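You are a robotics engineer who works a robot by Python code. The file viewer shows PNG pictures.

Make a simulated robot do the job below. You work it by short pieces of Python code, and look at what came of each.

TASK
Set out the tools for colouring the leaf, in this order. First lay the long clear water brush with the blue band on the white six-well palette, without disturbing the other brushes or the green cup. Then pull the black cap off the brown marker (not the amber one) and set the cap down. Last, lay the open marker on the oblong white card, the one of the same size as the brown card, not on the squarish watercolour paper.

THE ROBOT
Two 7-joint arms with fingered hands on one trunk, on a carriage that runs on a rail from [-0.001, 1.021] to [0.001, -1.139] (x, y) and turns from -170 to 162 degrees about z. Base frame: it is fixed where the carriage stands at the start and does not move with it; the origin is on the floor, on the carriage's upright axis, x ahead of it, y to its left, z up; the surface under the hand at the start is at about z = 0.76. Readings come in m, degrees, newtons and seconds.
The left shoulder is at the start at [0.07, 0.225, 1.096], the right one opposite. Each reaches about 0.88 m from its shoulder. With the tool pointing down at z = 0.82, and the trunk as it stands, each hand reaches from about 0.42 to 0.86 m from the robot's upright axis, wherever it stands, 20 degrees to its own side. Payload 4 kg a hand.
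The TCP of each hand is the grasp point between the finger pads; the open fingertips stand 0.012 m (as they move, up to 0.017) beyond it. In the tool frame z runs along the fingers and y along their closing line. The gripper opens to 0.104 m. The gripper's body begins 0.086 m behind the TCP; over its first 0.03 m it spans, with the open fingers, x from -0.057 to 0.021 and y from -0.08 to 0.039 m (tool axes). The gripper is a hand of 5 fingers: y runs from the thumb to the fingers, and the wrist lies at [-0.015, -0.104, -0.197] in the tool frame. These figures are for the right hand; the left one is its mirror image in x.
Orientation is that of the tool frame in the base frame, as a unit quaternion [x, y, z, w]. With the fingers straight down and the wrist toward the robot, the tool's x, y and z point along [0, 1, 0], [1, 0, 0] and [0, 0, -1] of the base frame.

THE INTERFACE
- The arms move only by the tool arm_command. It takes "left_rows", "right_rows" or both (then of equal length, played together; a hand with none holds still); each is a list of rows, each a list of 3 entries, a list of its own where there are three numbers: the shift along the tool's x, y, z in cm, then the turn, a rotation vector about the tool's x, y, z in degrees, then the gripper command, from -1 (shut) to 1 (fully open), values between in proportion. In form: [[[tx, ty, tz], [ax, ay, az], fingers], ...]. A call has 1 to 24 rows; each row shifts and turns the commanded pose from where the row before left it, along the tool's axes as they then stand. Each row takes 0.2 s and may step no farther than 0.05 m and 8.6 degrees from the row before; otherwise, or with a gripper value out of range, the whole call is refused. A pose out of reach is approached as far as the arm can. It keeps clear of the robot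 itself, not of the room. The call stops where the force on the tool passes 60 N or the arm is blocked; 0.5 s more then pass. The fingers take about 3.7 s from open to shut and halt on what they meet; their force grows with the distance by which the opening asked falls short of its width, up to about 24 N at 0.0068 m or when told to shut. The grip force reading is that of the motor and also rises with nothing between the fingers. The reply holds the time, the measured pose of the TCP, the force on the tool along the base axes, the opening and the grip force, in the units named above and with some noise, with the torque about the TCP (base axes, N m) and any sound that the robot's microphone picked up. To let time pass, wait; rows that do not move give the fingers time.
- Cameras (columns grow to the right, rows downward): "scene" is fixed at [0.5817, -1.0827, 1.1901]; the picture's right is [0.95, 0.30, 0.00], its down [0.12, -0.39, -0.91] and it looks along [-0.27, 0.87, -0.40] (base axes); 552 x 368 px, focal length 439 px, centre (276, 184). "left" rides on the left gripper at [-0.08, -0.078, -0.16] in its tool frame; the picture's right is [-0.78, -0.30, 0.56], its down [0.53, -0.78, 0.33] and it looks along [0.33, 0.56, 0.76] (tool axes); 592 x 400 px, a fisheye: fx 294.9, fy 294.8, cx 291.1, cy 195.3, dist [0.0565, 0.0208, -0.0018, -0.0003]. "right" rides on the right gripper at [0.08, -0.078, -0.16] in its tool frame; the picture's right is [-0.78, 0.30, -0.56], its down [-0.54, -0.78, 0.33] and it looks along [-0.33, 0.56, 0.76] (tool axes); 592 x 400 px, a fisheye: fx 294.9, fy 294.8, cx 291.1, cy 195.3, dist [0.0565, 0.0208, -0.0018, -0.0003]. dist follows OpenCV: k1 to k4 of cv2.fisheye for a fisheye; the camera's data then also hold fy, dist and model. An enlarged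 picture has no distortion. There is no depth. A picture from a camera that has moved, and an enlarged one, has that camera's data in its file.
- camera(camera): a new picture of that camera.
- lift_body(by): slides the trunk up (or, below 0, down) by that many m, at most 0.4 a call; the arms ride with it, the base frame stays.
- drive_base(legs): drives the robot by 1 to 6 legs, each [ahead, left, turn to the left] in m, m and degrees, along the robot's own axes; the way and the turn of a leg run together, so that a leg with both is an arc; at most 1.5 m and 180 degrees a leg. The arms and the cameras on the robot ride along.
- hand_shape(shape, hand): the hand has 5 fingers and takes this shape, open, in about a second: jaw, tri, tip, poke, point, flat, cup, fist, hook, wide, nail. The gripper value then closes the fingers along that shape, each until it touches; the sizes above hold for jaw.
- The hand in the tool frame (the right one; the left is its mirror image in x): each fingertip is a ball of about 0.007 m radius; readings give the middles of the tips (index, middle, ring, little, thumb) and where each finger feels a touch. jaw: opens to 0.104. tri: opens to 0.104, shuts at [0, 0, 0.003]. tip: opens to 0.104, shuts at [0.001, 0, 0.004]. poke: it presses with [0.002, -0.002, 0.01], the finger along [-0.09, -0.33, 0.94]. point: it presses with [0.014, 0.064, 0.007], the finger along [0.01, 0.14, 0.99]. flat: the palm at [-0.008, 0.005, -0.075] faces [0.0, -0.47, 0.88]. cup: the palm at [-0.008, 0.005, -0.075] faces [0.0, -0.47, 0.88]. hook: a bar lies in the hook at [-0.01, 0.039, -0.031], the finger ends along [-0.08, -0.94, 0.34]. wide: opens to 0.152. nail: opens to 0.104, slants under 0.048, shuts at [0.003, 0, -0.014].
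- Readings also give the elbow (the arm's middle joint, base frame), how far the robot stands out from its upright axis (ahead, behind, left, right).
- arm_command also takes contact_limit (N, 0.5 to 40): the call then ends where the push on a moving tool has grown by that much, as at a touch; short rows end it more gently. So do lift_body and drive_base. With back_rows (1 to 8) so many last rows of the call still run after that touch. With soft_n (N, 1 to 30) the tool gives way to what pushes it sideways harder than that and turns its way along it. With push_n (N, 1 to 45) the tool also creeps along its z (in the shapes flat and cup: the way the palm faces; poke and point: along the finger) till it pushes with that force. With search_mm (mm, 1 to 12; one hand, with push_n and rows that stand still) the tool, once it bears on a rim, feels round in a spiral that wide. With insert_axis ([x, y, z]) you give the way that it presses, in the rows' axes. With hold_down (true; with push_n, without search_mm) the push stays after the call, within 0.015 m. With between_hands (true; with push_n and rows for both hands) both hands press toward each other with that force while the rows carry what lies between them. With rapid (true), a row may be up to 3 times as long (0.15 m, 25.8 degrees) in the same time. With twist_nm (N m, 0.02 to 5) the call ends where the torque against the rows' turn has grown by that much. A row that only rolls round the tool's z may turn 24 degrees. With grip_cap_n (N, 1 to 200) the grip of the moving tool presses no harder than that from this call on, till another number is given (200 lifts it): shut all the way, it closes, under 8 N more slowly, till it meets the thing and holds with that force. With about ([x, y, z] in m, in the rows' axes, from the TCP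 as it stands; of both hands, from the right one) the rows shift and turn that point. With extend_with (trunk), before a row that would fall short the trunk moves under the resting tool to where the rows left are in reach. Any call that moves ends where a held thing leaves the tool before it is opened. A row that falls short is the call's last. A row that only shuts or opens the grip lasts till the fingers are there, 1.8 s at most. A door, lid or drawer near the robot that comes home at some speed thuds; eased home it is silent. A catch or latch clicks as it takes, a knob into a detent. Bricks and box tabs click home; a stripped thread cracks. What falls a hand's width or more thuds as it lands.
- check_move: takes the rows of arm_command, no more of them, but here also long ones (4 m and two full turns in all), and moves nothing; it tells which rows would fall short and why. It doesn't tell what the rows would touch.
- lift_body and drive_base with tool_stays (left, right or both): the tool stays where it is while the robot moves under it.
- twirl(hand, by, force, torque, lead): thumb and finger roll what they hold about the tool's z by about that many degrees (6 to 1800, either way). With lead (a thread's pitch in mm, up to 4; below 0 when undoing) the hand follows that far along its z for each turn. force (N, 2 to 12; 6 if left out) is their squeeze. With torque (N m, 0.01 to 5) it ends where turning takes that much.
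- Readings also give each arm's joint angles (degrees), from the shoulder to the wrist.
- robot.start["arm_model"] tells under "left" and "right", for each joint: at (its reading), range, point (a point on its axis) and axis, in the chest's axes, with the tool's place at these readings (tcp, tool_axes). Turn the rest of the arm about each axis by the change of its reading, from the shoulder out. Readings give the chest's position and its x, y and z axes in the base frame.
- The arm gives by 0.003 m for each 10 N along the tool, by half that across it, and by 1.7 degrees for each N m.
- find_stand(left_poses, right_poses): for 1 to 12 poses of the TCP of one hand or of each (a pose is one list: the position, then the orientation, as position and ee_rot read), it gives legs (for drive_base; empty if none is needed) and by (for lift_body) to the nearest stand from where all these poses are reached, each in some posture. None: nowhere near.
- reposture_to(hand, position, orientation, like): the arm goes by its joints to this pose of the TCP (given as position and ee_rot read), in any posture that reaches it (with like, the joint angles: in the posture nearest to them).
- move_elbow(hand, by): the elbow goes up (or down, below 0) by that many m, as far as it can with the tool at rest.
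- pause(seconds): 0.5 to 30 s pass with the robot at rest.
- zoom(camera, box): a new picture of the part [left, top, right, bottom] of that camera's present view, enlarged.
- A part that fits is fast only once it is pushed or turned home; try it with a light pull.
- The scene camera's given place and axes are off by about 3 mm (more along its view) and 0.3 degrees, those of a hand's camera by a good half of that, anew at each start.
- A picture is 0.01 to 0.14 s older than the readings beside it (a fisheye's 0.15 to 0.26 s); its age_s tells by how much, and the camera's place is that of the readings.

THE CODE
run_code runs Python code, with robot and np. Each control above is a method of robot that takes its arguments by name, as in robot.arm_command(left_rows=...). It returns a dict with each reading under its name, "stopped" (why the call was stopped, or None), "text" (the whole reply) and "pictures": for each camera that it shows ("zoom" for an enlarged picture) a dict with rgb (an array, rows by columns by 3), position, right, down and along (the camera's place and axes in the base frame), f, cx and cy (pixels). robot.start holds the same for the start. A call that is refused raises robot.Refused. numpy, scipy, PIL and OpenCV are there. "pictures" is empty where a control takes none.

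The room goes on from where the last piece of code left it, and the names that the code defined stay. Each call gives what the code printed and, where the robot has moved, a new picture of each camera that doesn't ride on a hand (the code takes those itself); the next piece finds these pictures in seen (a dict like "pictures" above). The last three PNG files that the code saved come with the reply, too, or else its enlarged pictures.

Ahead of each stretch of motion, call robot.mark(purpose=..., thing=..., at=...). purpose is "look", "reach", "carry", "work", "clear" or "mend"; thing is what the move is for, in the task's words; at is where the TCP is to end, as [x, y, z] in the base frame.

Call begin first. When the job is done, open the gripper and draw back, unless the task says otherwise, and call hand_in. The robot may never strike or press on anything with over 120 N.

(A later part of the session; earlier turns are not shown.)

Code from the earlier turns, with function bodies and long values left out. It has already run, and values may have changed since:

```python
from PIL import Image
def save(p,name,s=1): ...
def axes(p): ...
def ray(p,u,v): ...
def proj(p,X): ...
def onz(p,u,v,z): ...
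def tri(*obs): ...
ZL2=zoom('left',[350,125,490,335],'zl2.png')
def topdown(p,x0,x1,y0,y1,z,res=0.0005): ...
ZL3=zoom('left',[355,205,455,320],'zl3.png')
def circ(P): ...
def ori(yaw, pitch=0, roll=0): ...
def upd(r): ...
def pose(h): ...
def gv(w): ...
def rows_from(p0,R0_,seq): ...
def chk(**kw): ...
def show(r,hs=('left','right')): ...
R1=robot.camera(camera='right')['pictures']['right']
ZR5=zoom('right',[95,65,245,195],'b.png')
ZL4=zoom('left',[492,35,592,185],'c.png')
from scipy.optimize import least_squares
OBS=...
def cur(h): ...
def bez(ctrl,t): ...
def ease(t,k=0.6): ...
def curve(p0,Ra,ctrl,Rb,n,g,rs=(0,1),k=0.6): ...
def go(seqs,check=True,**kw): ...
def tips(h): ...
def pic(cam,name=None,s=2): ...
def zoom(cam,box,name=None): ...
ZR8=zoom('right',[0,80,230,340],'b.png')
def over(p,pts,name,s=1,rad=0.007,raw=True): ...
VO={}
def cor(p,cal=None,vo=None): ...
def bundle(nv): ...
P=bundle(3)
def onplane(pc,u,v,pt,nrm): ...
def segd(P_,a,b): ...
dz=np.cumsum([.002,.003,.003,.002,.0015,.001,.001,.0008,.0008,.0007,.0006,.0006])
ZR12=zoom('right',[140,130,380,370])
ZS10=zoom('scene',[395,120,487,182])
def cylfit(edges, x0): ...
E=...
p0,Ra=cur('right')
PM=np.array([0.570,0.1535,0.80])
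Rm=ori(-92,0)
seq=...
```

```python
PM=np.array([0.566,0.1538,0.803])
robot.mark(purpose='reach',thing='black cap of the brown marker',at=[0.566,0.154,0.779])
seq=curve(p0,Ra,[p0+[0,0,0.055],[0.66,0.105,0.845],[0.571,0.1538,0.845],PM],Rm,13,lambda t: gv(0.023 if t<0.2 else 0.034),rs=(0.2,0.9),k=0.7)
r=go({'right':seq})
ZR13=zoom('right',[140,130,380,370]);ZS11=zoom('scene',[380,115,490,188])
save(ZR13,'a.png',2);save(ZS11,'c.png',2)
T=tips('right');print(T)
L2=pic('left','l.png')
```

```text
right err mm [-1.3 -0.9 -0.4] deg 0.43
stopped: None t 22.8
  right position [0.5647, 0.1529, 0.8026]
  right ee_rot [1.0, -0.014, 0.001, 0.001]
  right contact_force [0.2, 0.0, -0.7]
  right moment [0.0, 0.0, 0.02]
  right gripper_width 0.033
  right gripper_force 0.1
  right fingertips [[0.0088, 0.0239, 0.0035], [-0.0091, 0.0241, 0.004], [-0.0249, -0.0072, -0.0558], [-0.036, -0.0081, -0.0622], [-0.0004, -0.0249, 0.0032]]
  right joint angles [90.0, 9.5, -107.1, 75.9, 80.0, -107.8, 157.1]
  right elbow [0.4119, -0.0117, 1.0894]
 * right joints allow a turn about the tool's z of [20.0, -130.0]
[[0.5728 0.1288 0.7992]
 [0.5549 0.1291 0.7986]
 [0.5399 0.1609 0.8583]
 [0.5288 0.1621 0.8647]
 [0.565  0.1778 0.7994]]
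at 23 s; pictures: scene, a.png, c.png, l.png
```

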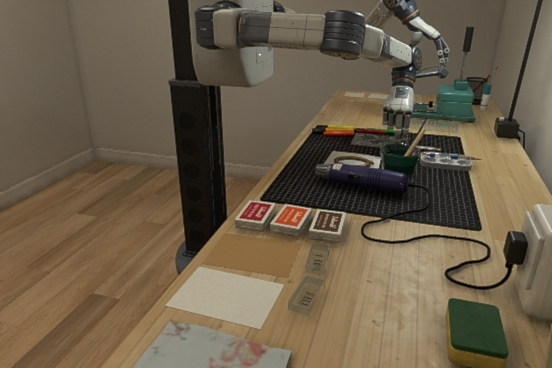

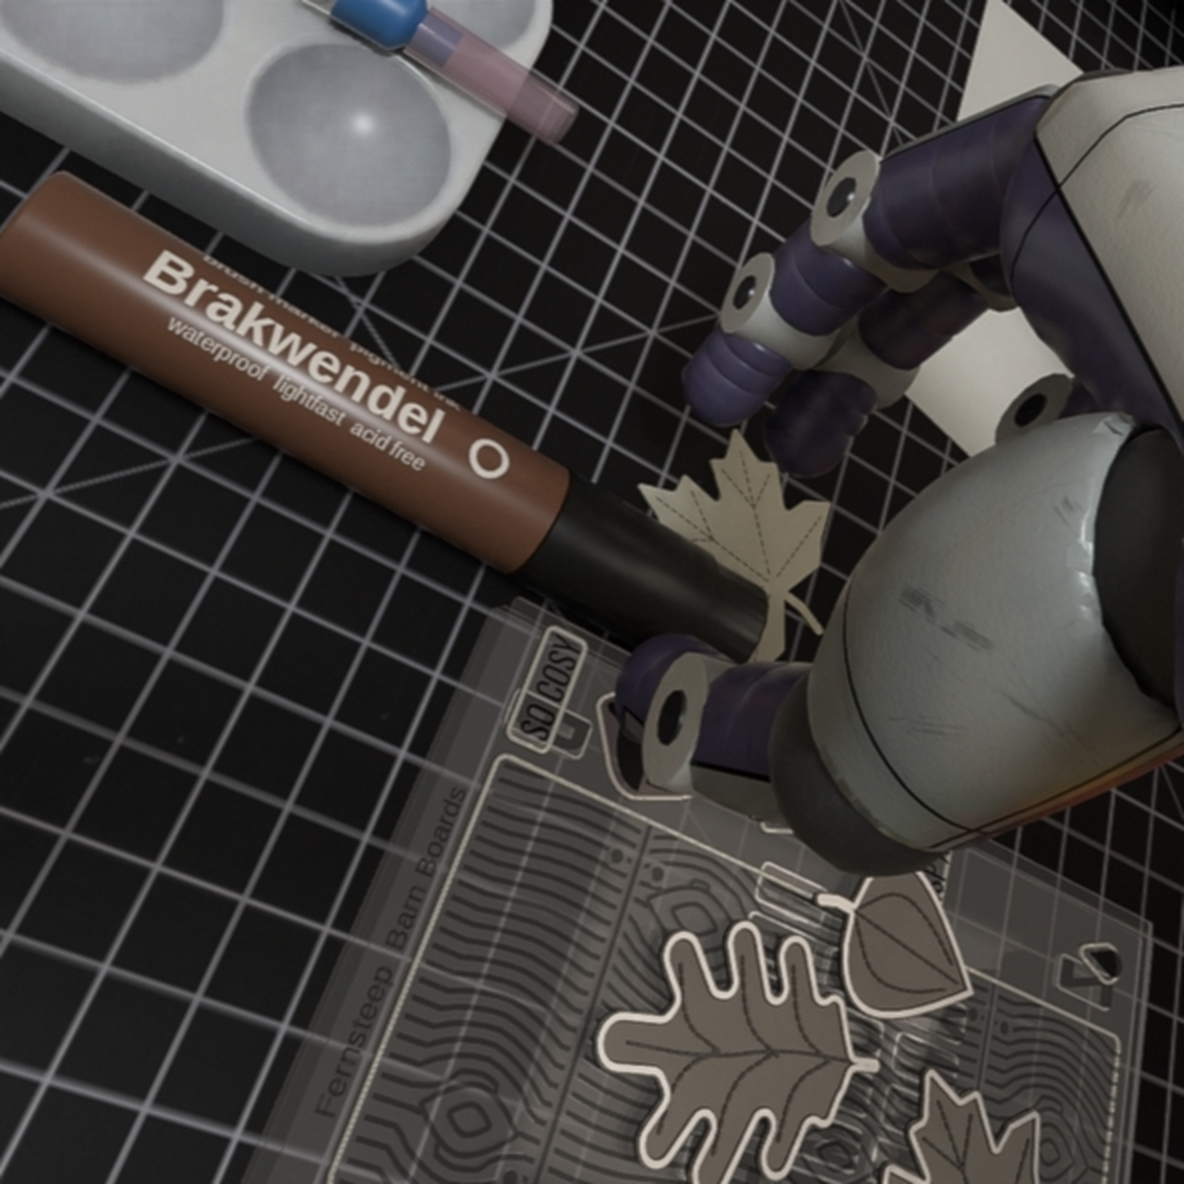

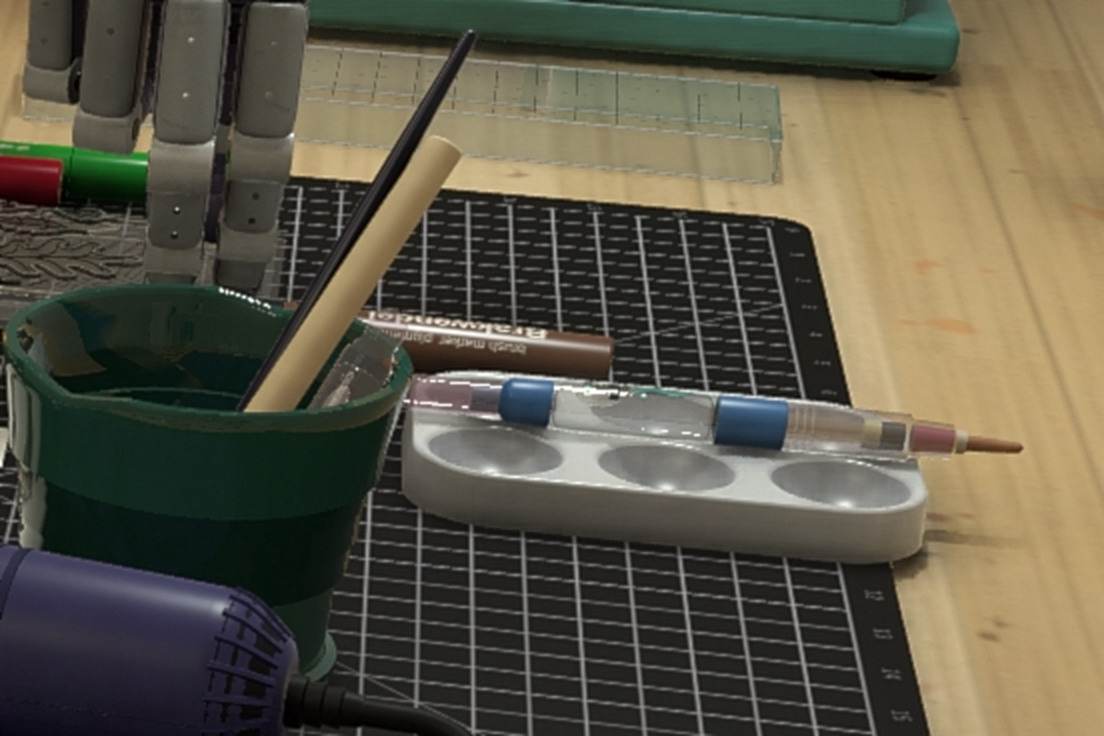

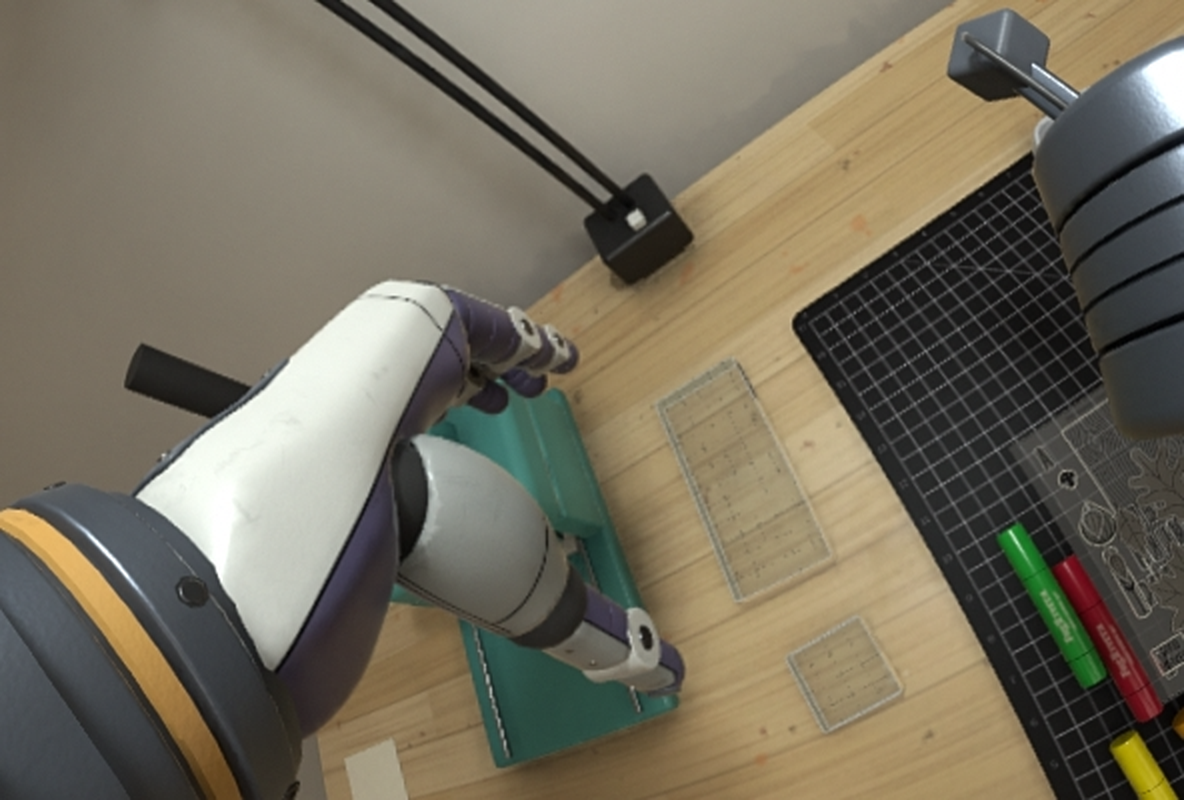

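```python
c=cor(ZR13)
print('O pred',proj(c,P['O'])*2,'seen 489,458; onz',onz(c,244.5,229,P['O'][2]),P['O'])
print('leaf2',onz(c,368.5,215,0.765),P['leaf2'])
print('O tri',tri((c,244.5,229),(cor(ZR8),54,318),(cor(ZR5),219,263)))
E2=[(ZR13,35,86),(ZR13,284.5,234.5),(ZR13,253,287),(ZR13,5,152)]
print(cylfit(E+E2,[0.153,0.774,-0.03,0.0095]))
print(cylfit(E[4:8]+E2,[0.153,0.774,-0.03,0.0095]))
print('cosy corner',tri((c,276,313),(cor(ZL3),271,399)),tri((c,253,371),(cor(ZL3),199,437)))
print('oak stem',tri((c,439,533),(cor(R1),115/2,298/2)))
```

```text
O pred [[490.3431 476.0522]] seen 489,458; onz [0.6023 0.1487 0.7839] [0.6009 0.1512 0.7839]
leaf2 [0.5538 0.1102 0.765 ] [0.5526 0.1124 0.7648]
O tri (array([0.6012, 0.1501, 0.7843]), [0.0017, 0.0007, 0.0011])
(array([ 0.1522,  0.7761, -0.0312,  0.0096]), array([-0.0001, -0.0002,  0.0006, -0.0004, -0.0003, -0.0003, -0.0003, -0.0002,  0.0009, -0.0012,  0.0013, -0.0007,  0.0012,  0.0017, -0.0014, -0.0006]))
(array([ 0.1515,  0.778 , -0.0279,  0.0095]), array([-0.0001, -0.0004, -0.0004, -0.    ,  0.0001,  0.0003,  0.    ,  0.0005]))
cosy corner (array([0.5785, 0.1651, 0.7746]), [0.0003, 0.0003]) (array([0.578 , 0.1848, 0.7747]), [0.0011, 0.0011])
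oak stem (array([0.4931, 0.2073, 0.7727]), [0.0017, 0.0017])
at 23 s; pictures: none, as the robot has not moved
```

```python
def crop(p,box,s=4):
    im=Image.fromarray(p['rgb']).crop(box);im=im.resize((im.width*s,im.height*s),Image.LANCZOS);return np.clip(255*(np.array(im)/255.)**0.7,0,255).astype(np.uint8)
Image.fromarray(crop(ZR13,(220,270,420,470),5)).save('a.png')
Image.fromarray(crop(ZR5,(0,230,200,430),5)).save('b.png')
Image.fromarray(crop(ZL3,(160,380,360,580),5)).save('c.png')
```

```text
at 23 s; pictures: a.png, b.png, c.png
```

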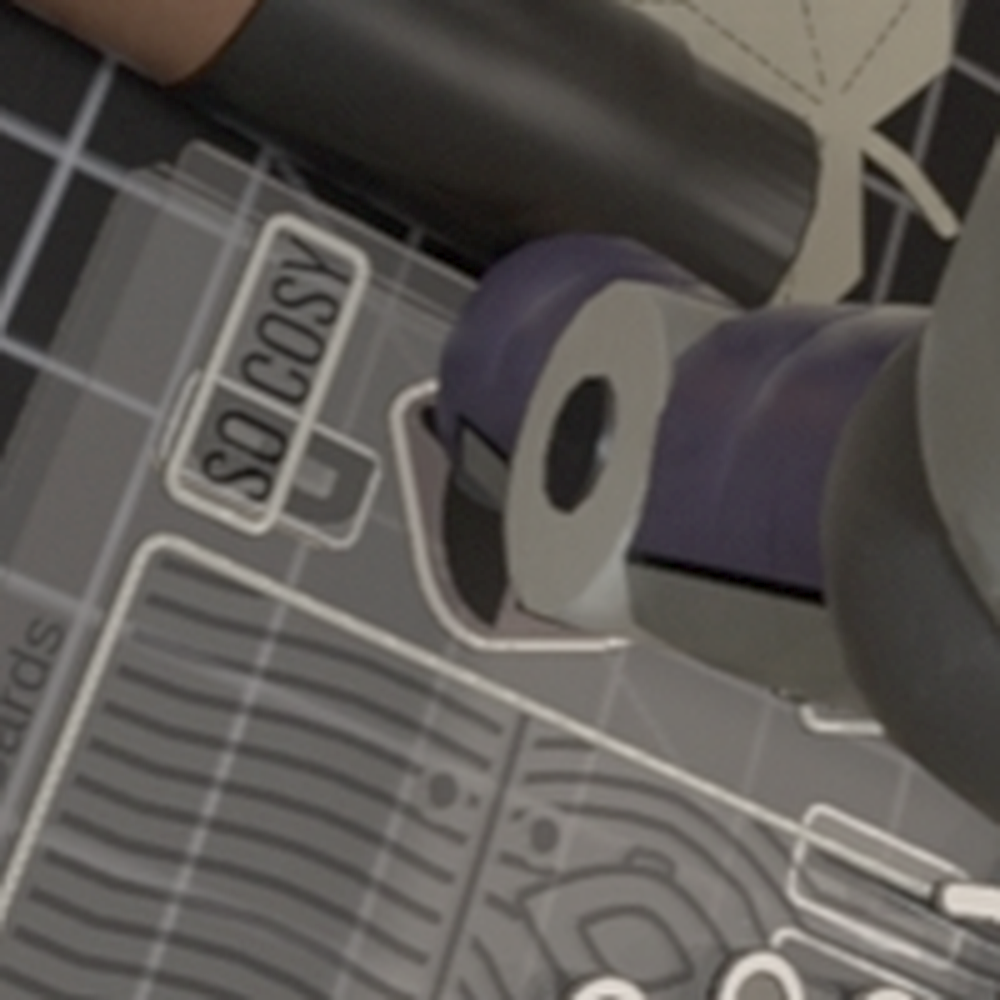

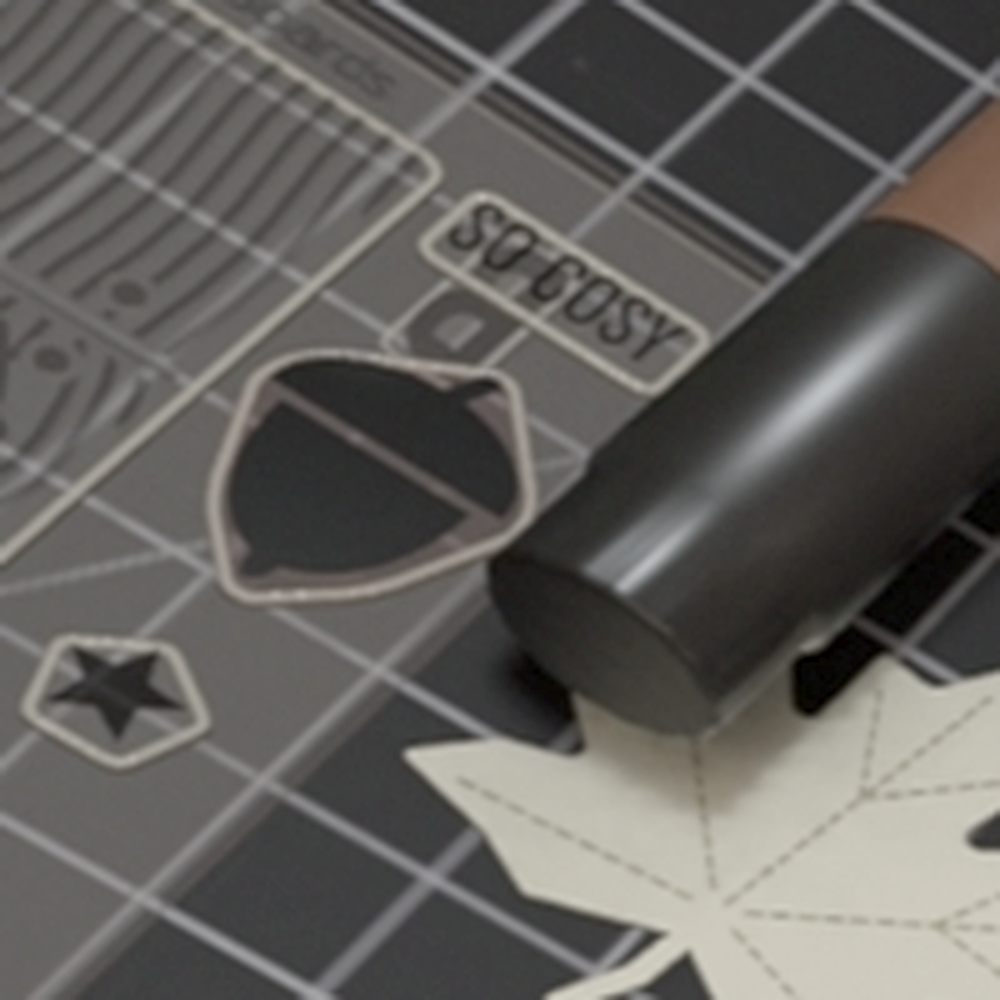

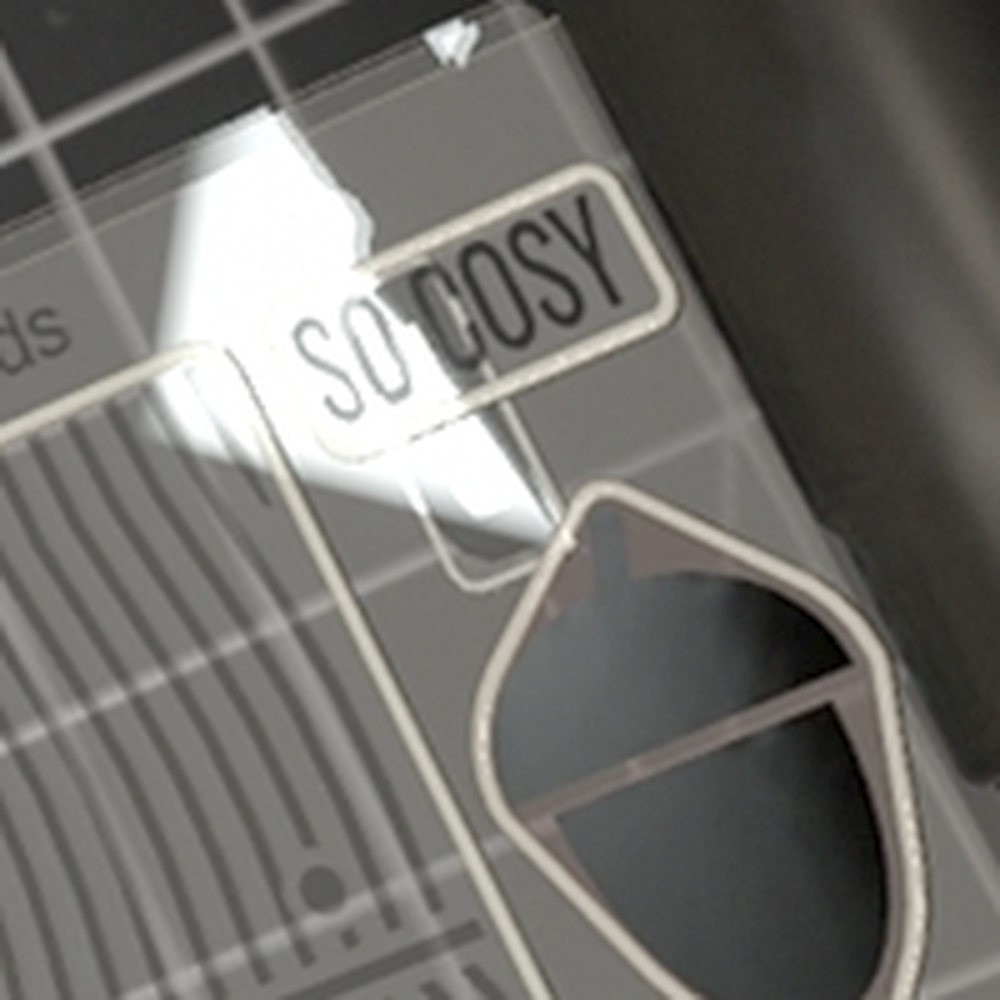

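```python
A_=lambda u,v:(ZR13,220+(u-2)/5,270+(v-2)/5);B_=lambda u,v:(ZR5,(u-2)/5,230+(v-2)/5);C_=lambda u,v:(ZL3,160+(u-2)/5,380+(v-2)/5)
ZR13['view']=3
OBS['dot']=[A_(440,790),B_(130,294),C_(323,888)]
OBS['cosy']=[A_(362,262),B_(650,388),C_(668,313)]
OBS['acorn']=[A_(400,403),B_(508,375),C_(600,487)]
OBS['O'].append((ZR13,244.5,229));OBS['leaf2'].append((ZR13,368,214.5));OBS['leaf1'].append((ZR13,415,251))
OBS['w4'].append((ZR13,174,67))
OBS['stem']=[A_(948,230),(ZR5,110,431),(ZL2,353,535)]
P=bundle(4)
print(cylfit(E+E2,[0.153,0.774,-0.03,0.0095]))
print(pose('right')[0]+VO[3][:3], cur('right')[0])
```

```text
L [ 0.002   0.0002 -0.0034] [-0.0577  0.0151  0.2853]
R [-0.0007 -0.003   0.0018] [-0.0293  0.1945 -0.2499]
S [-0.0013 -0.0011 -0.0012] [-0.1521 -0.0886  0.1934]
0 [ 0.0004 -0.001  -0.0016] [-0.0484 -0.0055  0.1252]
1 [ 0.0006  0.0017 -0.0002] [-0.0192  0.0455 -0.0543]
2 [-0.     -0.0015  0.0014] [ 0.0287 -0.025  -0.0489]
3 [-0.0009  0.0009  0.0003] [ 0.0226  0.0167 -0.0531]
btip [0.606  0.0175 0.8466] [0.0005, 0.0002, 0.0008, 0.0003]
bend [ 0.5293 -0.12    0.8455] [0.0004, 0.0003, 0.0005]
navy [0.6195 0.0094 0.9041] [0.0004, 0.0003, 0.0002, 0.0006, 0.0003]
wood [ 0.6172 -0.0083  0.8813] [0.0007, 0.0003, 0.0005, 0.0004, 0.0001]
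clear [ 0.6105 -0.0552  0.8519] [0.0003, 0.001, 0.0007, 0.0003, 0.0004]
blue1 [ 0.5741 -0.0396  0.8481] [0.001, 0.0003, 0.0009, 0.0021, 0.0005]
blue2 [ 0.5477 -0.0875  0.8466] [0.0005, 0.001, 0.0005]
pc1 [ 0.521  -0.0517  0.7653] [0.0005, 0.0008, 0.0007, 0.0002]
pc2 [0.5203 0.0801 0.7646] [0.0002, 0.0001, 0.0002, 0.0001]
leaf1 [0.527  0.1146 0.7655] [0.0001, 0.0004, 0.0005, 0.0005, 0.0001]
leaf2 [0.5529 0.1112 0.7652] [0.0004, 0.0002, 0.0001, 0.0005, 0.0004]
O [0.6012 0.15   0.7841] [0.0005, 0.0003, 0.0001, 0.0007, 0.0006, 0.0005]
w0 [0.727  0.1099 0.7791] [0.0006, 0.0006, 0.0003, 0.0003, 0.0006, 0.0004]
w1 [0.7284 0.0685 0.7782] [0.0005, 0.0003, 0.0004, 0.0004, 0.0001, 0.0002]
w2 [0.6852 0.1088 0.7785] [0.0006, 0.0005, 0.0001, 0.0002, 0.0007, 0.0002]
w3 [0.6859 0.0678 0.7783] [0.0003, 0.0002, 0.0006, 0.0003, 0.0003, 0.0003]
w4 [0.6436 0.1084 0.7783] [0.0009, 0.0008, 0.0004, 0.0004, 0.0003, 0.0007, 0.0008]
w5 [0.6439 0.0668 0.7781] [0.0003, 0.0008, 0.0006, 0.0005, 0.0005]
dot [0.5516 0.193  0.7715] [0.0002, 0.0001, 0.0001]
cosy [0.5688 0.1649 0.7704] [0.0003, 0.0001, 0.0004]
acorn [0.5629 0.1721 0.7707] [0.0002, 0.0001, 0.0001]
stem [0.5216 0.1404 0.7653] [0.0001, 0.0002, 0.0001]
(array([ 0.1514,  0.7749, -0.0318,  0.0096]), array([-0.0003, -0.0001,  0.0003, -0.0002, -0.0003, -0.0003, -0.0003, -0.0002,  0.0001, -0.0004,  0.0004,  0.0001,  0.0004,  0.0007, -0.0003,  0.0004]))
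[0.5638 0.1538 0.8029] [0.566  0.1538 0.803 ]
at 23 s; pictures: none, as the robot has not moved
```

```python
p0,Ra=cur('right')
G=np.array([0.5695,0.1516,0.780]);Rm=ori(-92,-6)
robot.mark(purpose='reach',thing='black cap of the brown marker',at=[float(v) for v in G])
r=go({'right':curve(p0,Ra,[G+[0,0,0.014],G+[0,0,0.007],G],Rm,7,gv(0.030),rs=(0,0.8))},contact_limit=2)
ZR14=zoom('right',[170,160,350,340]);save(ZR14,'a.png',2)
print(tips('right'))
```

```text
right err mm [-1.1 -1.4 -0.9] deg 0.34
stopped: None t 24.6
  right position [0.5684, 0.1502, 0.7791]
  right ee_rot [0.999, -0.017, -0.002, -0.052]
  right contact_force [-1.0, -0.4, -0.8]
  right moment [0.01, -0.02, -0.03]
  right gripper_width 0.0308
  right gripper_force 0.2
  right fingertips [[0.0096, 0.0214, 0.0044], [-0.0088, 0.0218, 0.0031], [-0.0246, -0.0075, -0.0553], [-0.0365, -0.0077, -0.0609], [0.0003, -0.0233, 0.0036]]
  right joint angles [87.5, 12.8, -105.6, 76.7, 79.0, -102.4, 156.2]
  right elbow [0.4023, -0.0318, 1.0793]
 * right joints allow a turn about the tool's z of [20.0, -130.0]
[[0.5773 0.1291 0.7724]
 [0.5589 0.1291 0.7738]
 [0.5442 0.1527 0.835 ]
 [0.5323 0.1528 0.8407]
 [0.5695 0.1737 0.7779]]
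at 25 s; pictures: scene, a.png
```

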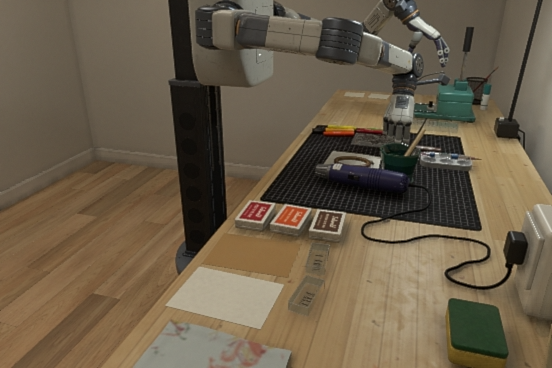

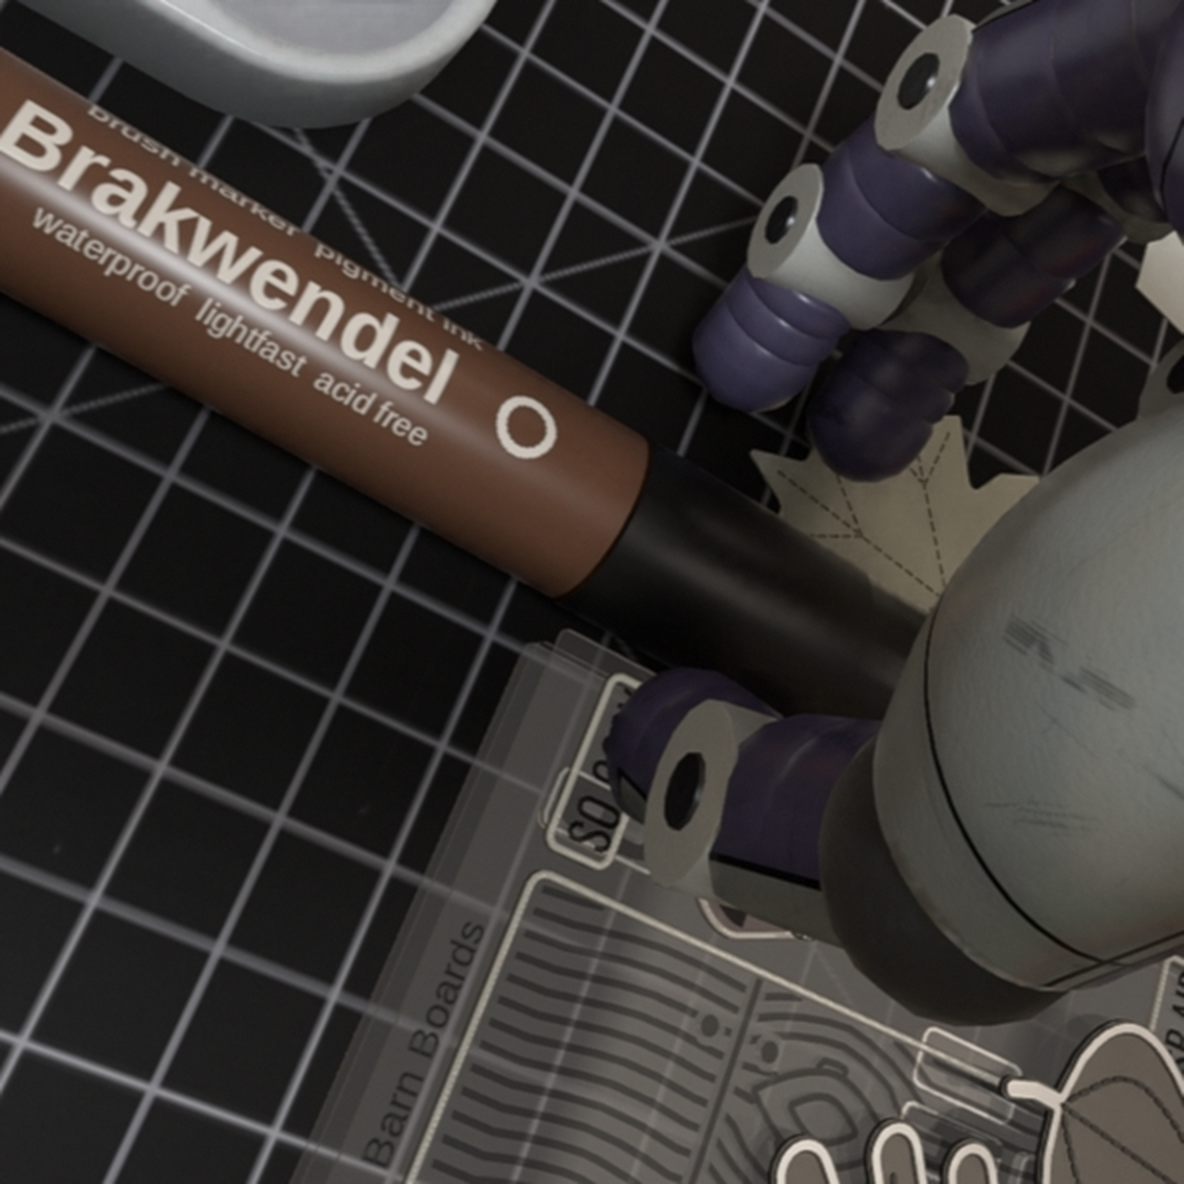

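```python
p0,Ra=cur('right')
r=go({'right':[(p0,Ra,-1)]},check=False,grip_cap_n=12)
ZR15=zoom('right',[170,160,350,340]);save(ZR15,'a.png',2)
print(tips('right'))
```

```text
right err mm [-1.1 -1.2 -0.4] deg 0.23
stopped: None t 26.2
  right position [0.5684, 0.1504, 0.7796]
  right ee_rot [0.999, -0.017, -0.001, -0.052]
  right contact_force [0.3, 0.8, 1.0]
  right moment [0.0, 0.0, 0.02]
  right gripper_width 0.0163
  right gripper_force 12.2
  right fingertips [[0.009, 0.0144, 0.0036], [-0.0094, 0.0141, 0.0041], [-0.0247, -0.0067, -0.0594], [-0.0366, -0.0074, -0.0654], [-0.0004, -0.0157, 0.0029]]
  right joint angles [87.5, 12.8, -105.5, 76.7, 79.1, -102.4, 156.3]
  right elbow [0.4023, -0.0318, 1.0793]
 * left_mean force [0.06, -0.12, -0.11]
 * right_mean force [0.23, 0.15, 0.48]
 * right_touch [[0.01, 0.0095, 0.0044], [-0.0085, 0.0096, 0.005], None, None, [0.0005, -0.0097, 0.0038]]
 * right joints allow a turn about the tool's z of [20.0, -130.0]
[[0.5769 0.1362 0.7745]
 [0.5585 0.1371 0.7741]
 [0.544  0.1517 0.8395]
 [0.5321 0.1522 0.8456]
 [0.5685 0.1663 0.7783]]
at 26 s; pictures: scene, a.png
```

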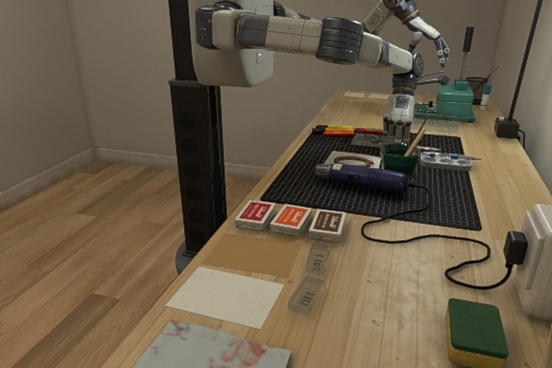

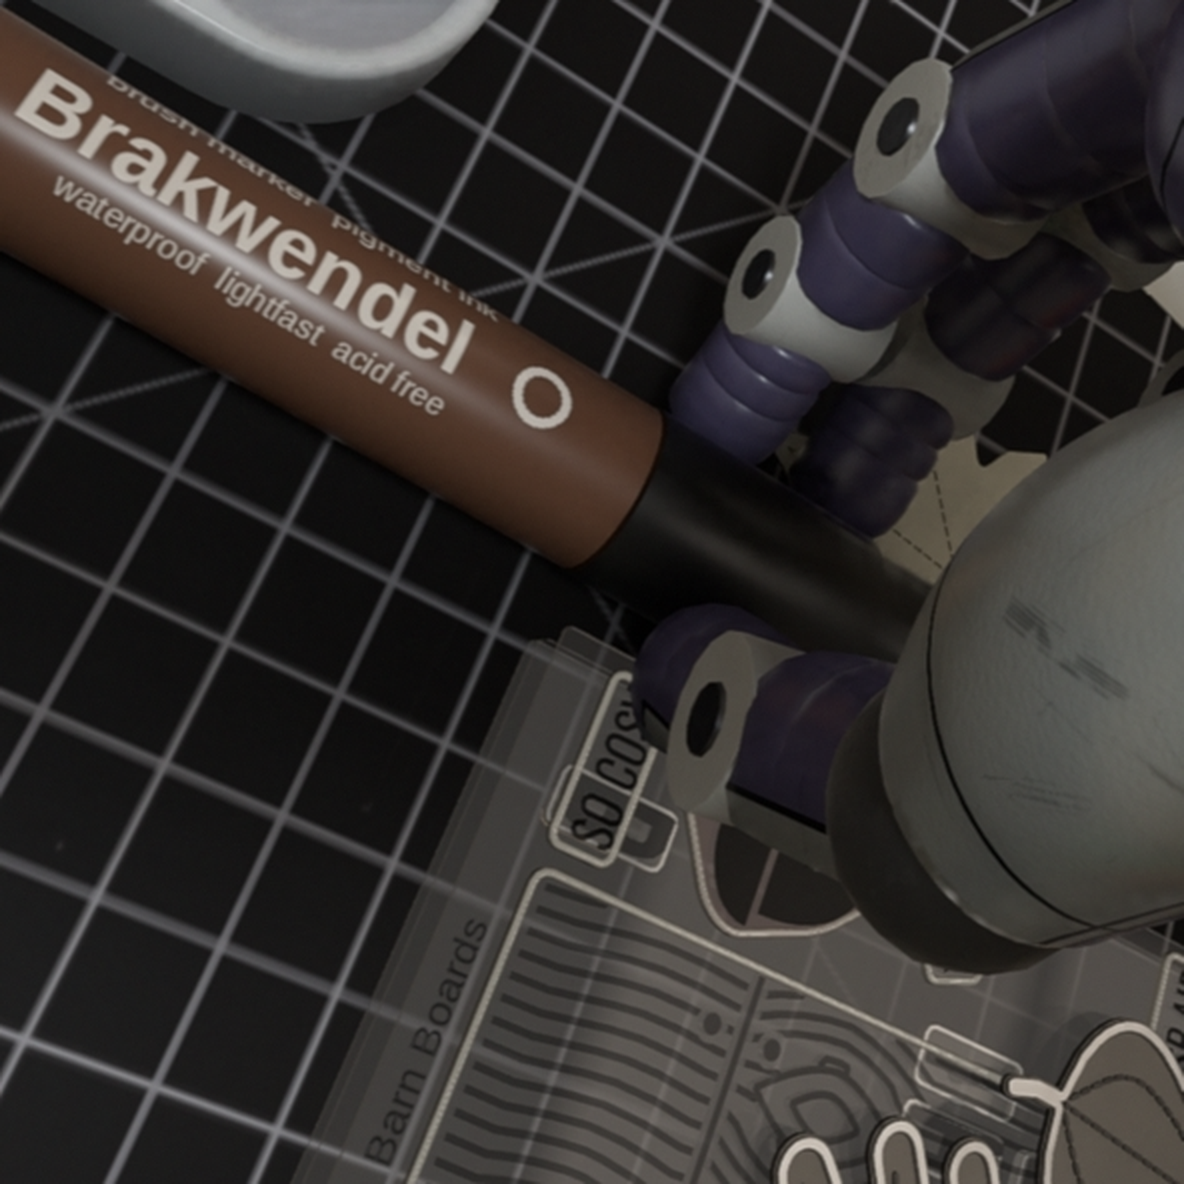

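```python
def spheres(h,p,R):
    S=[(-0.015,-0.104,-0.197,0.06),(-0.015,-0.08,-0.165,0.043),(-0.015,-0.058,-0.135,0.04),(-0.015,-0.025,-0.11,0.038),(-0.017,0.01,-0.085,0.04),
       (0.085,-0.086,-0.172,0.028),(0.05,-0.085,-0.172,0.015),(0.003,-0.03,-0.06,0.018),(0.008,0.035,-0.035,0.012),(0,-0.028,-0.02,0.011)]
    S=np.array(S)
    if h=='left': S[:,0]*=-1
    return p+R.apply(S[:,:3]),S[:,3]
def gap(a,b):
    A,ra=spheres('left',a[0],a[1]);B,rb=spheres('right',b[0],b[1])
    D=np.linalg.norm(A[:,None]-B[None],axis=2)-ra[:,None]-rb[None];i=np.unravel_index(D.argmin(),D.shape);return round(float(D.min()),3),(int(i[0]),int(i[1]))
p0,Ra=cur('right');l0,La=cur('left')
H=np.array([0.57,0.22,0.89]);RH=ori(0,36)
HL=H+RH.apply([0.070,0,0.0045]);RL=ori(0,-2)
N=22
sr=curve(p0,Ra,[p0+[0,0.002,0.05],[0.57,0.17,0.885],H],RH,N,-1,rs=(0.15,1.0),k=0.7)
sl=[(l0,La,gv(0.04))]*8+curve(l0,La,[[0.585,0.33,0.965],HL+[0,0.005,0.065],HL-RL.apply([0,0,0.045])],RL,N-8,gv(0.04),k=0.9)
for a,b in zip(sl,sr): print(a[0],b[0],gap(a,b))
print(gap((HL-RL.apply([0,0,0.0035]),RL),sr[-1]))
print([round(np.linalg.norm(x[1]),1) for x in rows_from(p0,Ra,sr)])
print(robot.check_move(right_rows=rows_from(p0,Ra,sr+[sr[-1]]),left_rows=rows_from(l0,La,sl+[(HL-RL.apply([0,0,0.0035]),RL,0)]))['text'])
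```

```text
[0.6042 0.4332 0.969 ] [0.5695 0.1517 0.7826] (0.105, (5, 0))
[0.6042 0.4332 0.969 ] [0.5695 0.1519 0.7862] (0.102, (5, 0))
[0.6042 0.4332 0.969 ] [0.5695 0.1523 0.7909] (0.098, (5, 0))
[0.6042 0.4332 0.969 ] [0.5695 0.1528 0.7966] (0.092, (5, 0))
[0.6042 0.4332 0.969 ] [0.5695 0.1536 0.8032] (0.085, (5, 0))
[0.6042 0.4332 0.969 ] [0.5696 0.1547 0.8106] (0.078, (5, 0))
[0.6042 0.4332 0.969 ] [0.5696 0.1563 0.8185] (0.072, (5, 0))
[0.6042 0.4332 0.969 ] [0.5696 0.1583 0.8268] (0.067, (5, 0))
[0.6031 0.4276 0.9688] [0.5697 0.1609 0.8353] (0.062, (5, 0))
[0.6009 0.4157 0.9682] [0.5697 0.164  0.8438] (0.056, (5, 0))
[0.5976 0.399  0.9672] [0.5697 0.1678 0.8519] (0.051, (5, 0))
[0.5937 0.3796 0.9655] [0.5698 0.1721 0.8594] (0.03, (7, 5))
[0.5894 0.3596 0.9632] [0.5698 0.177  0.8663] (0.015, (7, 5))
[0.5852 0.3409 0.96  ] [0.5699 0.1823 0.8722] (0.014, (7, 5))
[0.5814 0.3248 0.9562] [0.5699 0.1879 0.8772] (0.023, (2, 5))
[0.5784 0.3121 0.9518] [0.5699 0.1936 0.8813] (0.029, (2, 5))
[0.5762 0.3029 0.9471] [0.57   0.1993 0.8844] (0.038, (2, 5))
[0.5749 0.2968 0.9425] [0.57   0.2047 0.8866] (0.048, (2, 5))
[0.5742 0.2931 0.9382] [0.57   0.2096 0.8881] (0.045, (7, 4))
[0.5741 0.2912 0.9348] [0.57   0.214  0.8891] (0.038, (7, 4))
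[0.5741 0.2903 0.9324] [0.57   0.2174 0.8897] (0.034, (7, 4))
[0.5742 0.29   0.9313] [0.57 0.22 0.89] (0.032, (7, 4))
(0.029, (7, 4))
[np.float64(0.0), np.float64(0.0), np.float64(0.0), np.float64(2.4), np.float64(3.8), np.float64(4.4), np.float64(4.9), np.float64(5.3), np.float64(5.7), np.float64(6.1), np.float64(6.3), np.float64(6.4), np.float64(6.5), np.float64(6.5), np.float64(6.3), np.float64(6.1), np.float64(5.8), np.float64(5.5), np.float64(5.0), np.float64(4.5), np.float64(4.0), np.float64(3.5)]
every row is in reach
left fingertips at the last pose, as now bent (base frame): [[0.63, 0.283, 0.885], [0.631, 0.3, 0.884], [0.632, 0.317, 0.888], [0.63, 0.332, 0.907], [0.513, 0.289, 0.89]]
right fingertips at the last pose, as now bent (base frame): [[0.583, 0.228, 0.895], [0.583, 0.21, 0.895], [0.529, 0.194, 0.934], [0.524, 0.183, 0.939], [0.559, 0.219, 0.879]]
at 26 s; pictures: scene
```

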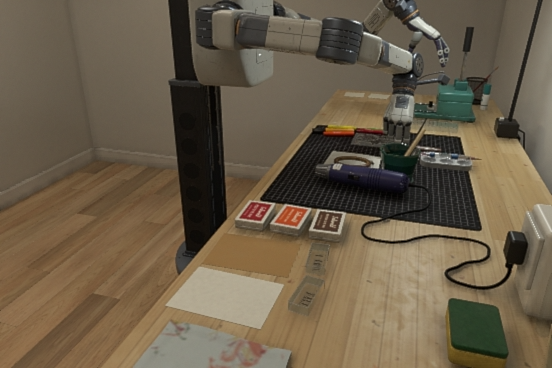

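```python
RH=ori(0,35);RL=ori(0,-2);HL=H+RH.apply([0.070,0,0.0045])
sr=curve(p0,Ra,[p0+[0,0.002,0.055],[0.57,0.17,0.885],H],RH,19,-1,rs=(0.15,1.0),k=0.7);sr+= [sr[-1]]*5
sl=[(l0,La,1.0)]*13+curve(l0,La,[[0.59,0.35,0.965],HL+[0.005,0.008,0.062],HL-RL.apply([0,0,0.04])],RL,11,gv(0.04),k=0.9)
print([gap(a,b)[0] for a,b in zip(sl,sr)],max(np.linalg.norm(x[1]) for x in rows_from(p0,Ra,sr)))
assert min(gap(a,b)[0] for a,b in zip(sl,sr))>0.025
robot.mark(purpose='reach',thing='brown marker',at=[float(v) for v in HL])
upd(robot.hand_shape(shape='tri',hand='left'))
robot.mark(purpose='carry',thing='brown marker',at=[float(v) for v in H])
r=go({'right':sr,'left':sl})
ZR16=zoom('right',[110,110,380,380],'a.png');ZL7=zoom('left',[220,120,490,390],'b.png');ZS12=zoom('scene',[300,20,470,133],'c.png')
```

```text
[0.104, 0.1, 0.095, 0.086, 0.078, 0.07, 0.065, 0.063, 0.066, 0.072, 0.069, 0.07, 0.076, 0.085, 0.095, 0.104, 0.103, 0.094, 0.071, 0.054, 0.042, 0.035, 0.032, 0.03] 7.496479164362333
right err mm [-0.1 -1.  -0.6] deg 0.26
left err mm [-1.5771 -1.3     0.3106] deg 0.09
stopped: None t 32.2
  right position [0.5699, 0.219, 0.8894]
  right ee_rot [0.673, 0.676, 0.212, 0.212]
  right contact_force [-0.3, 0.1, 0.2]
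  right moment [0.02, -0.01, 0.0]
  right gripper_width 0.0156
  right gripper_force 12.8
  right fingertips [[0.009, 0.0144, 0.0036], [-0.0068, 0.0136, 0.0034], [-0.0243, -0.004, -0.0651], [-0.0366, -0.0063, -0.0707], [-0.0004, -0.0157, 0.0029]]
  right joint angles [107.7, 15.7, -128.0, 119.9, 18.9, -85.6, 127.3]
  right elbow [0.3878, -0.0523, 1.1861]
  left position [0.5724, 0.2887, 0.9266]
  left ee_rot [0.707, 0.707, -0.013, -0.012]
  left contact_force [-0.2, -0.3, 0.0]
  left moment [-0.01, -0.01, 0.0]
  left gripper_width 0.0401
  left gripper_force 0.1
  left fingertips [[-0.0086, 0.0277, 0.0041], [0.0096, 0.0265, 0.003], [0.0251, -0.0076, -0.0549], [0.0356, -0.0095, -0.0619], [0.0005, -0.028, 0.0035]]
  left joint angles [66.3, 18.7, -55.0, 103.5, 37.2, -105.0, 59.3]
  left elbow [0.3746, 0.5651, 0.9757]
 * right_touch [[0.0092, 0.0092, 0.0051], [-0.0085, 0.0089, 0.0051], None, None, [-0.0003, -0.0104, 0.0037]]
 * left joints allow a turn about the tool's z of [170.0, -140.0]
 * right joints allow a turn about the tool's z of [70.0, -180.0]
at 32 s; pictures: scene, a.png, b.png, c.png
```

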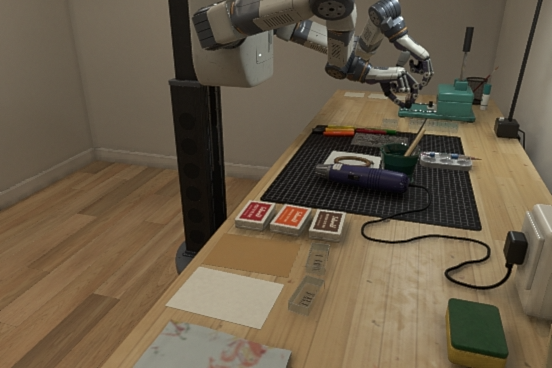

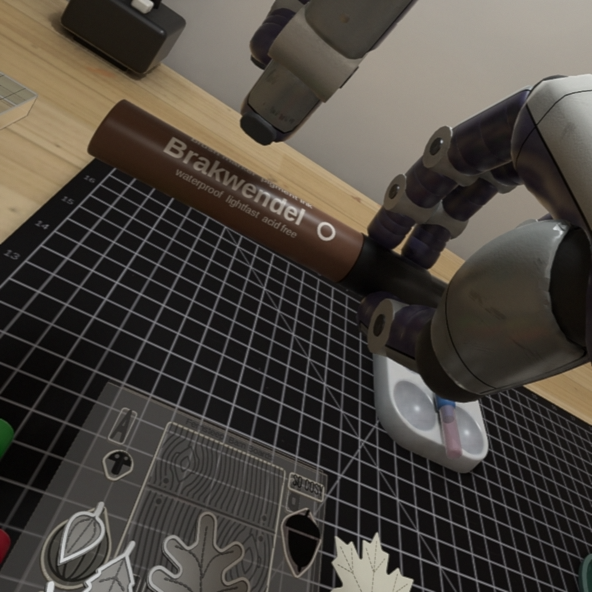

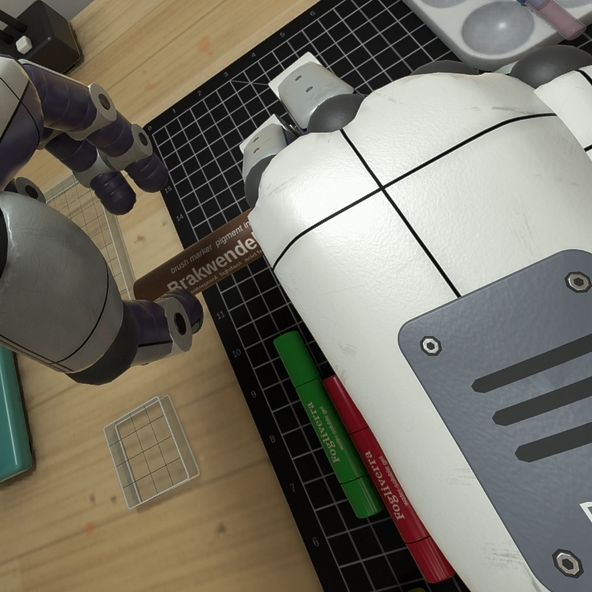

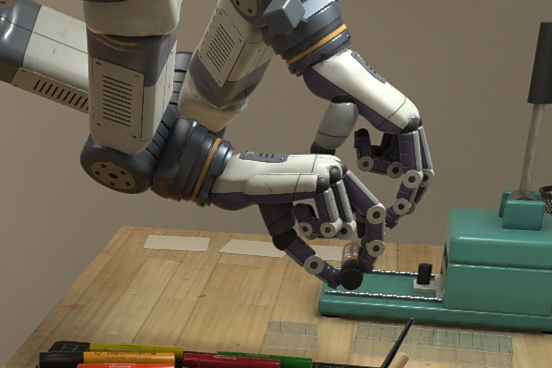

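```python
ZR17=zoom('right',[135,140,305,275]);ZL8=zoom('left',[255,175,365,295]);ZS13=zoom('scene',[365,65,457,127])
save(ZR17,'a.png',2);save(ZL8,'b.png',2);save(ZS13,'c.png',2)
```

```text
at 32 s; pictures: a.png, b.png, c.png
```

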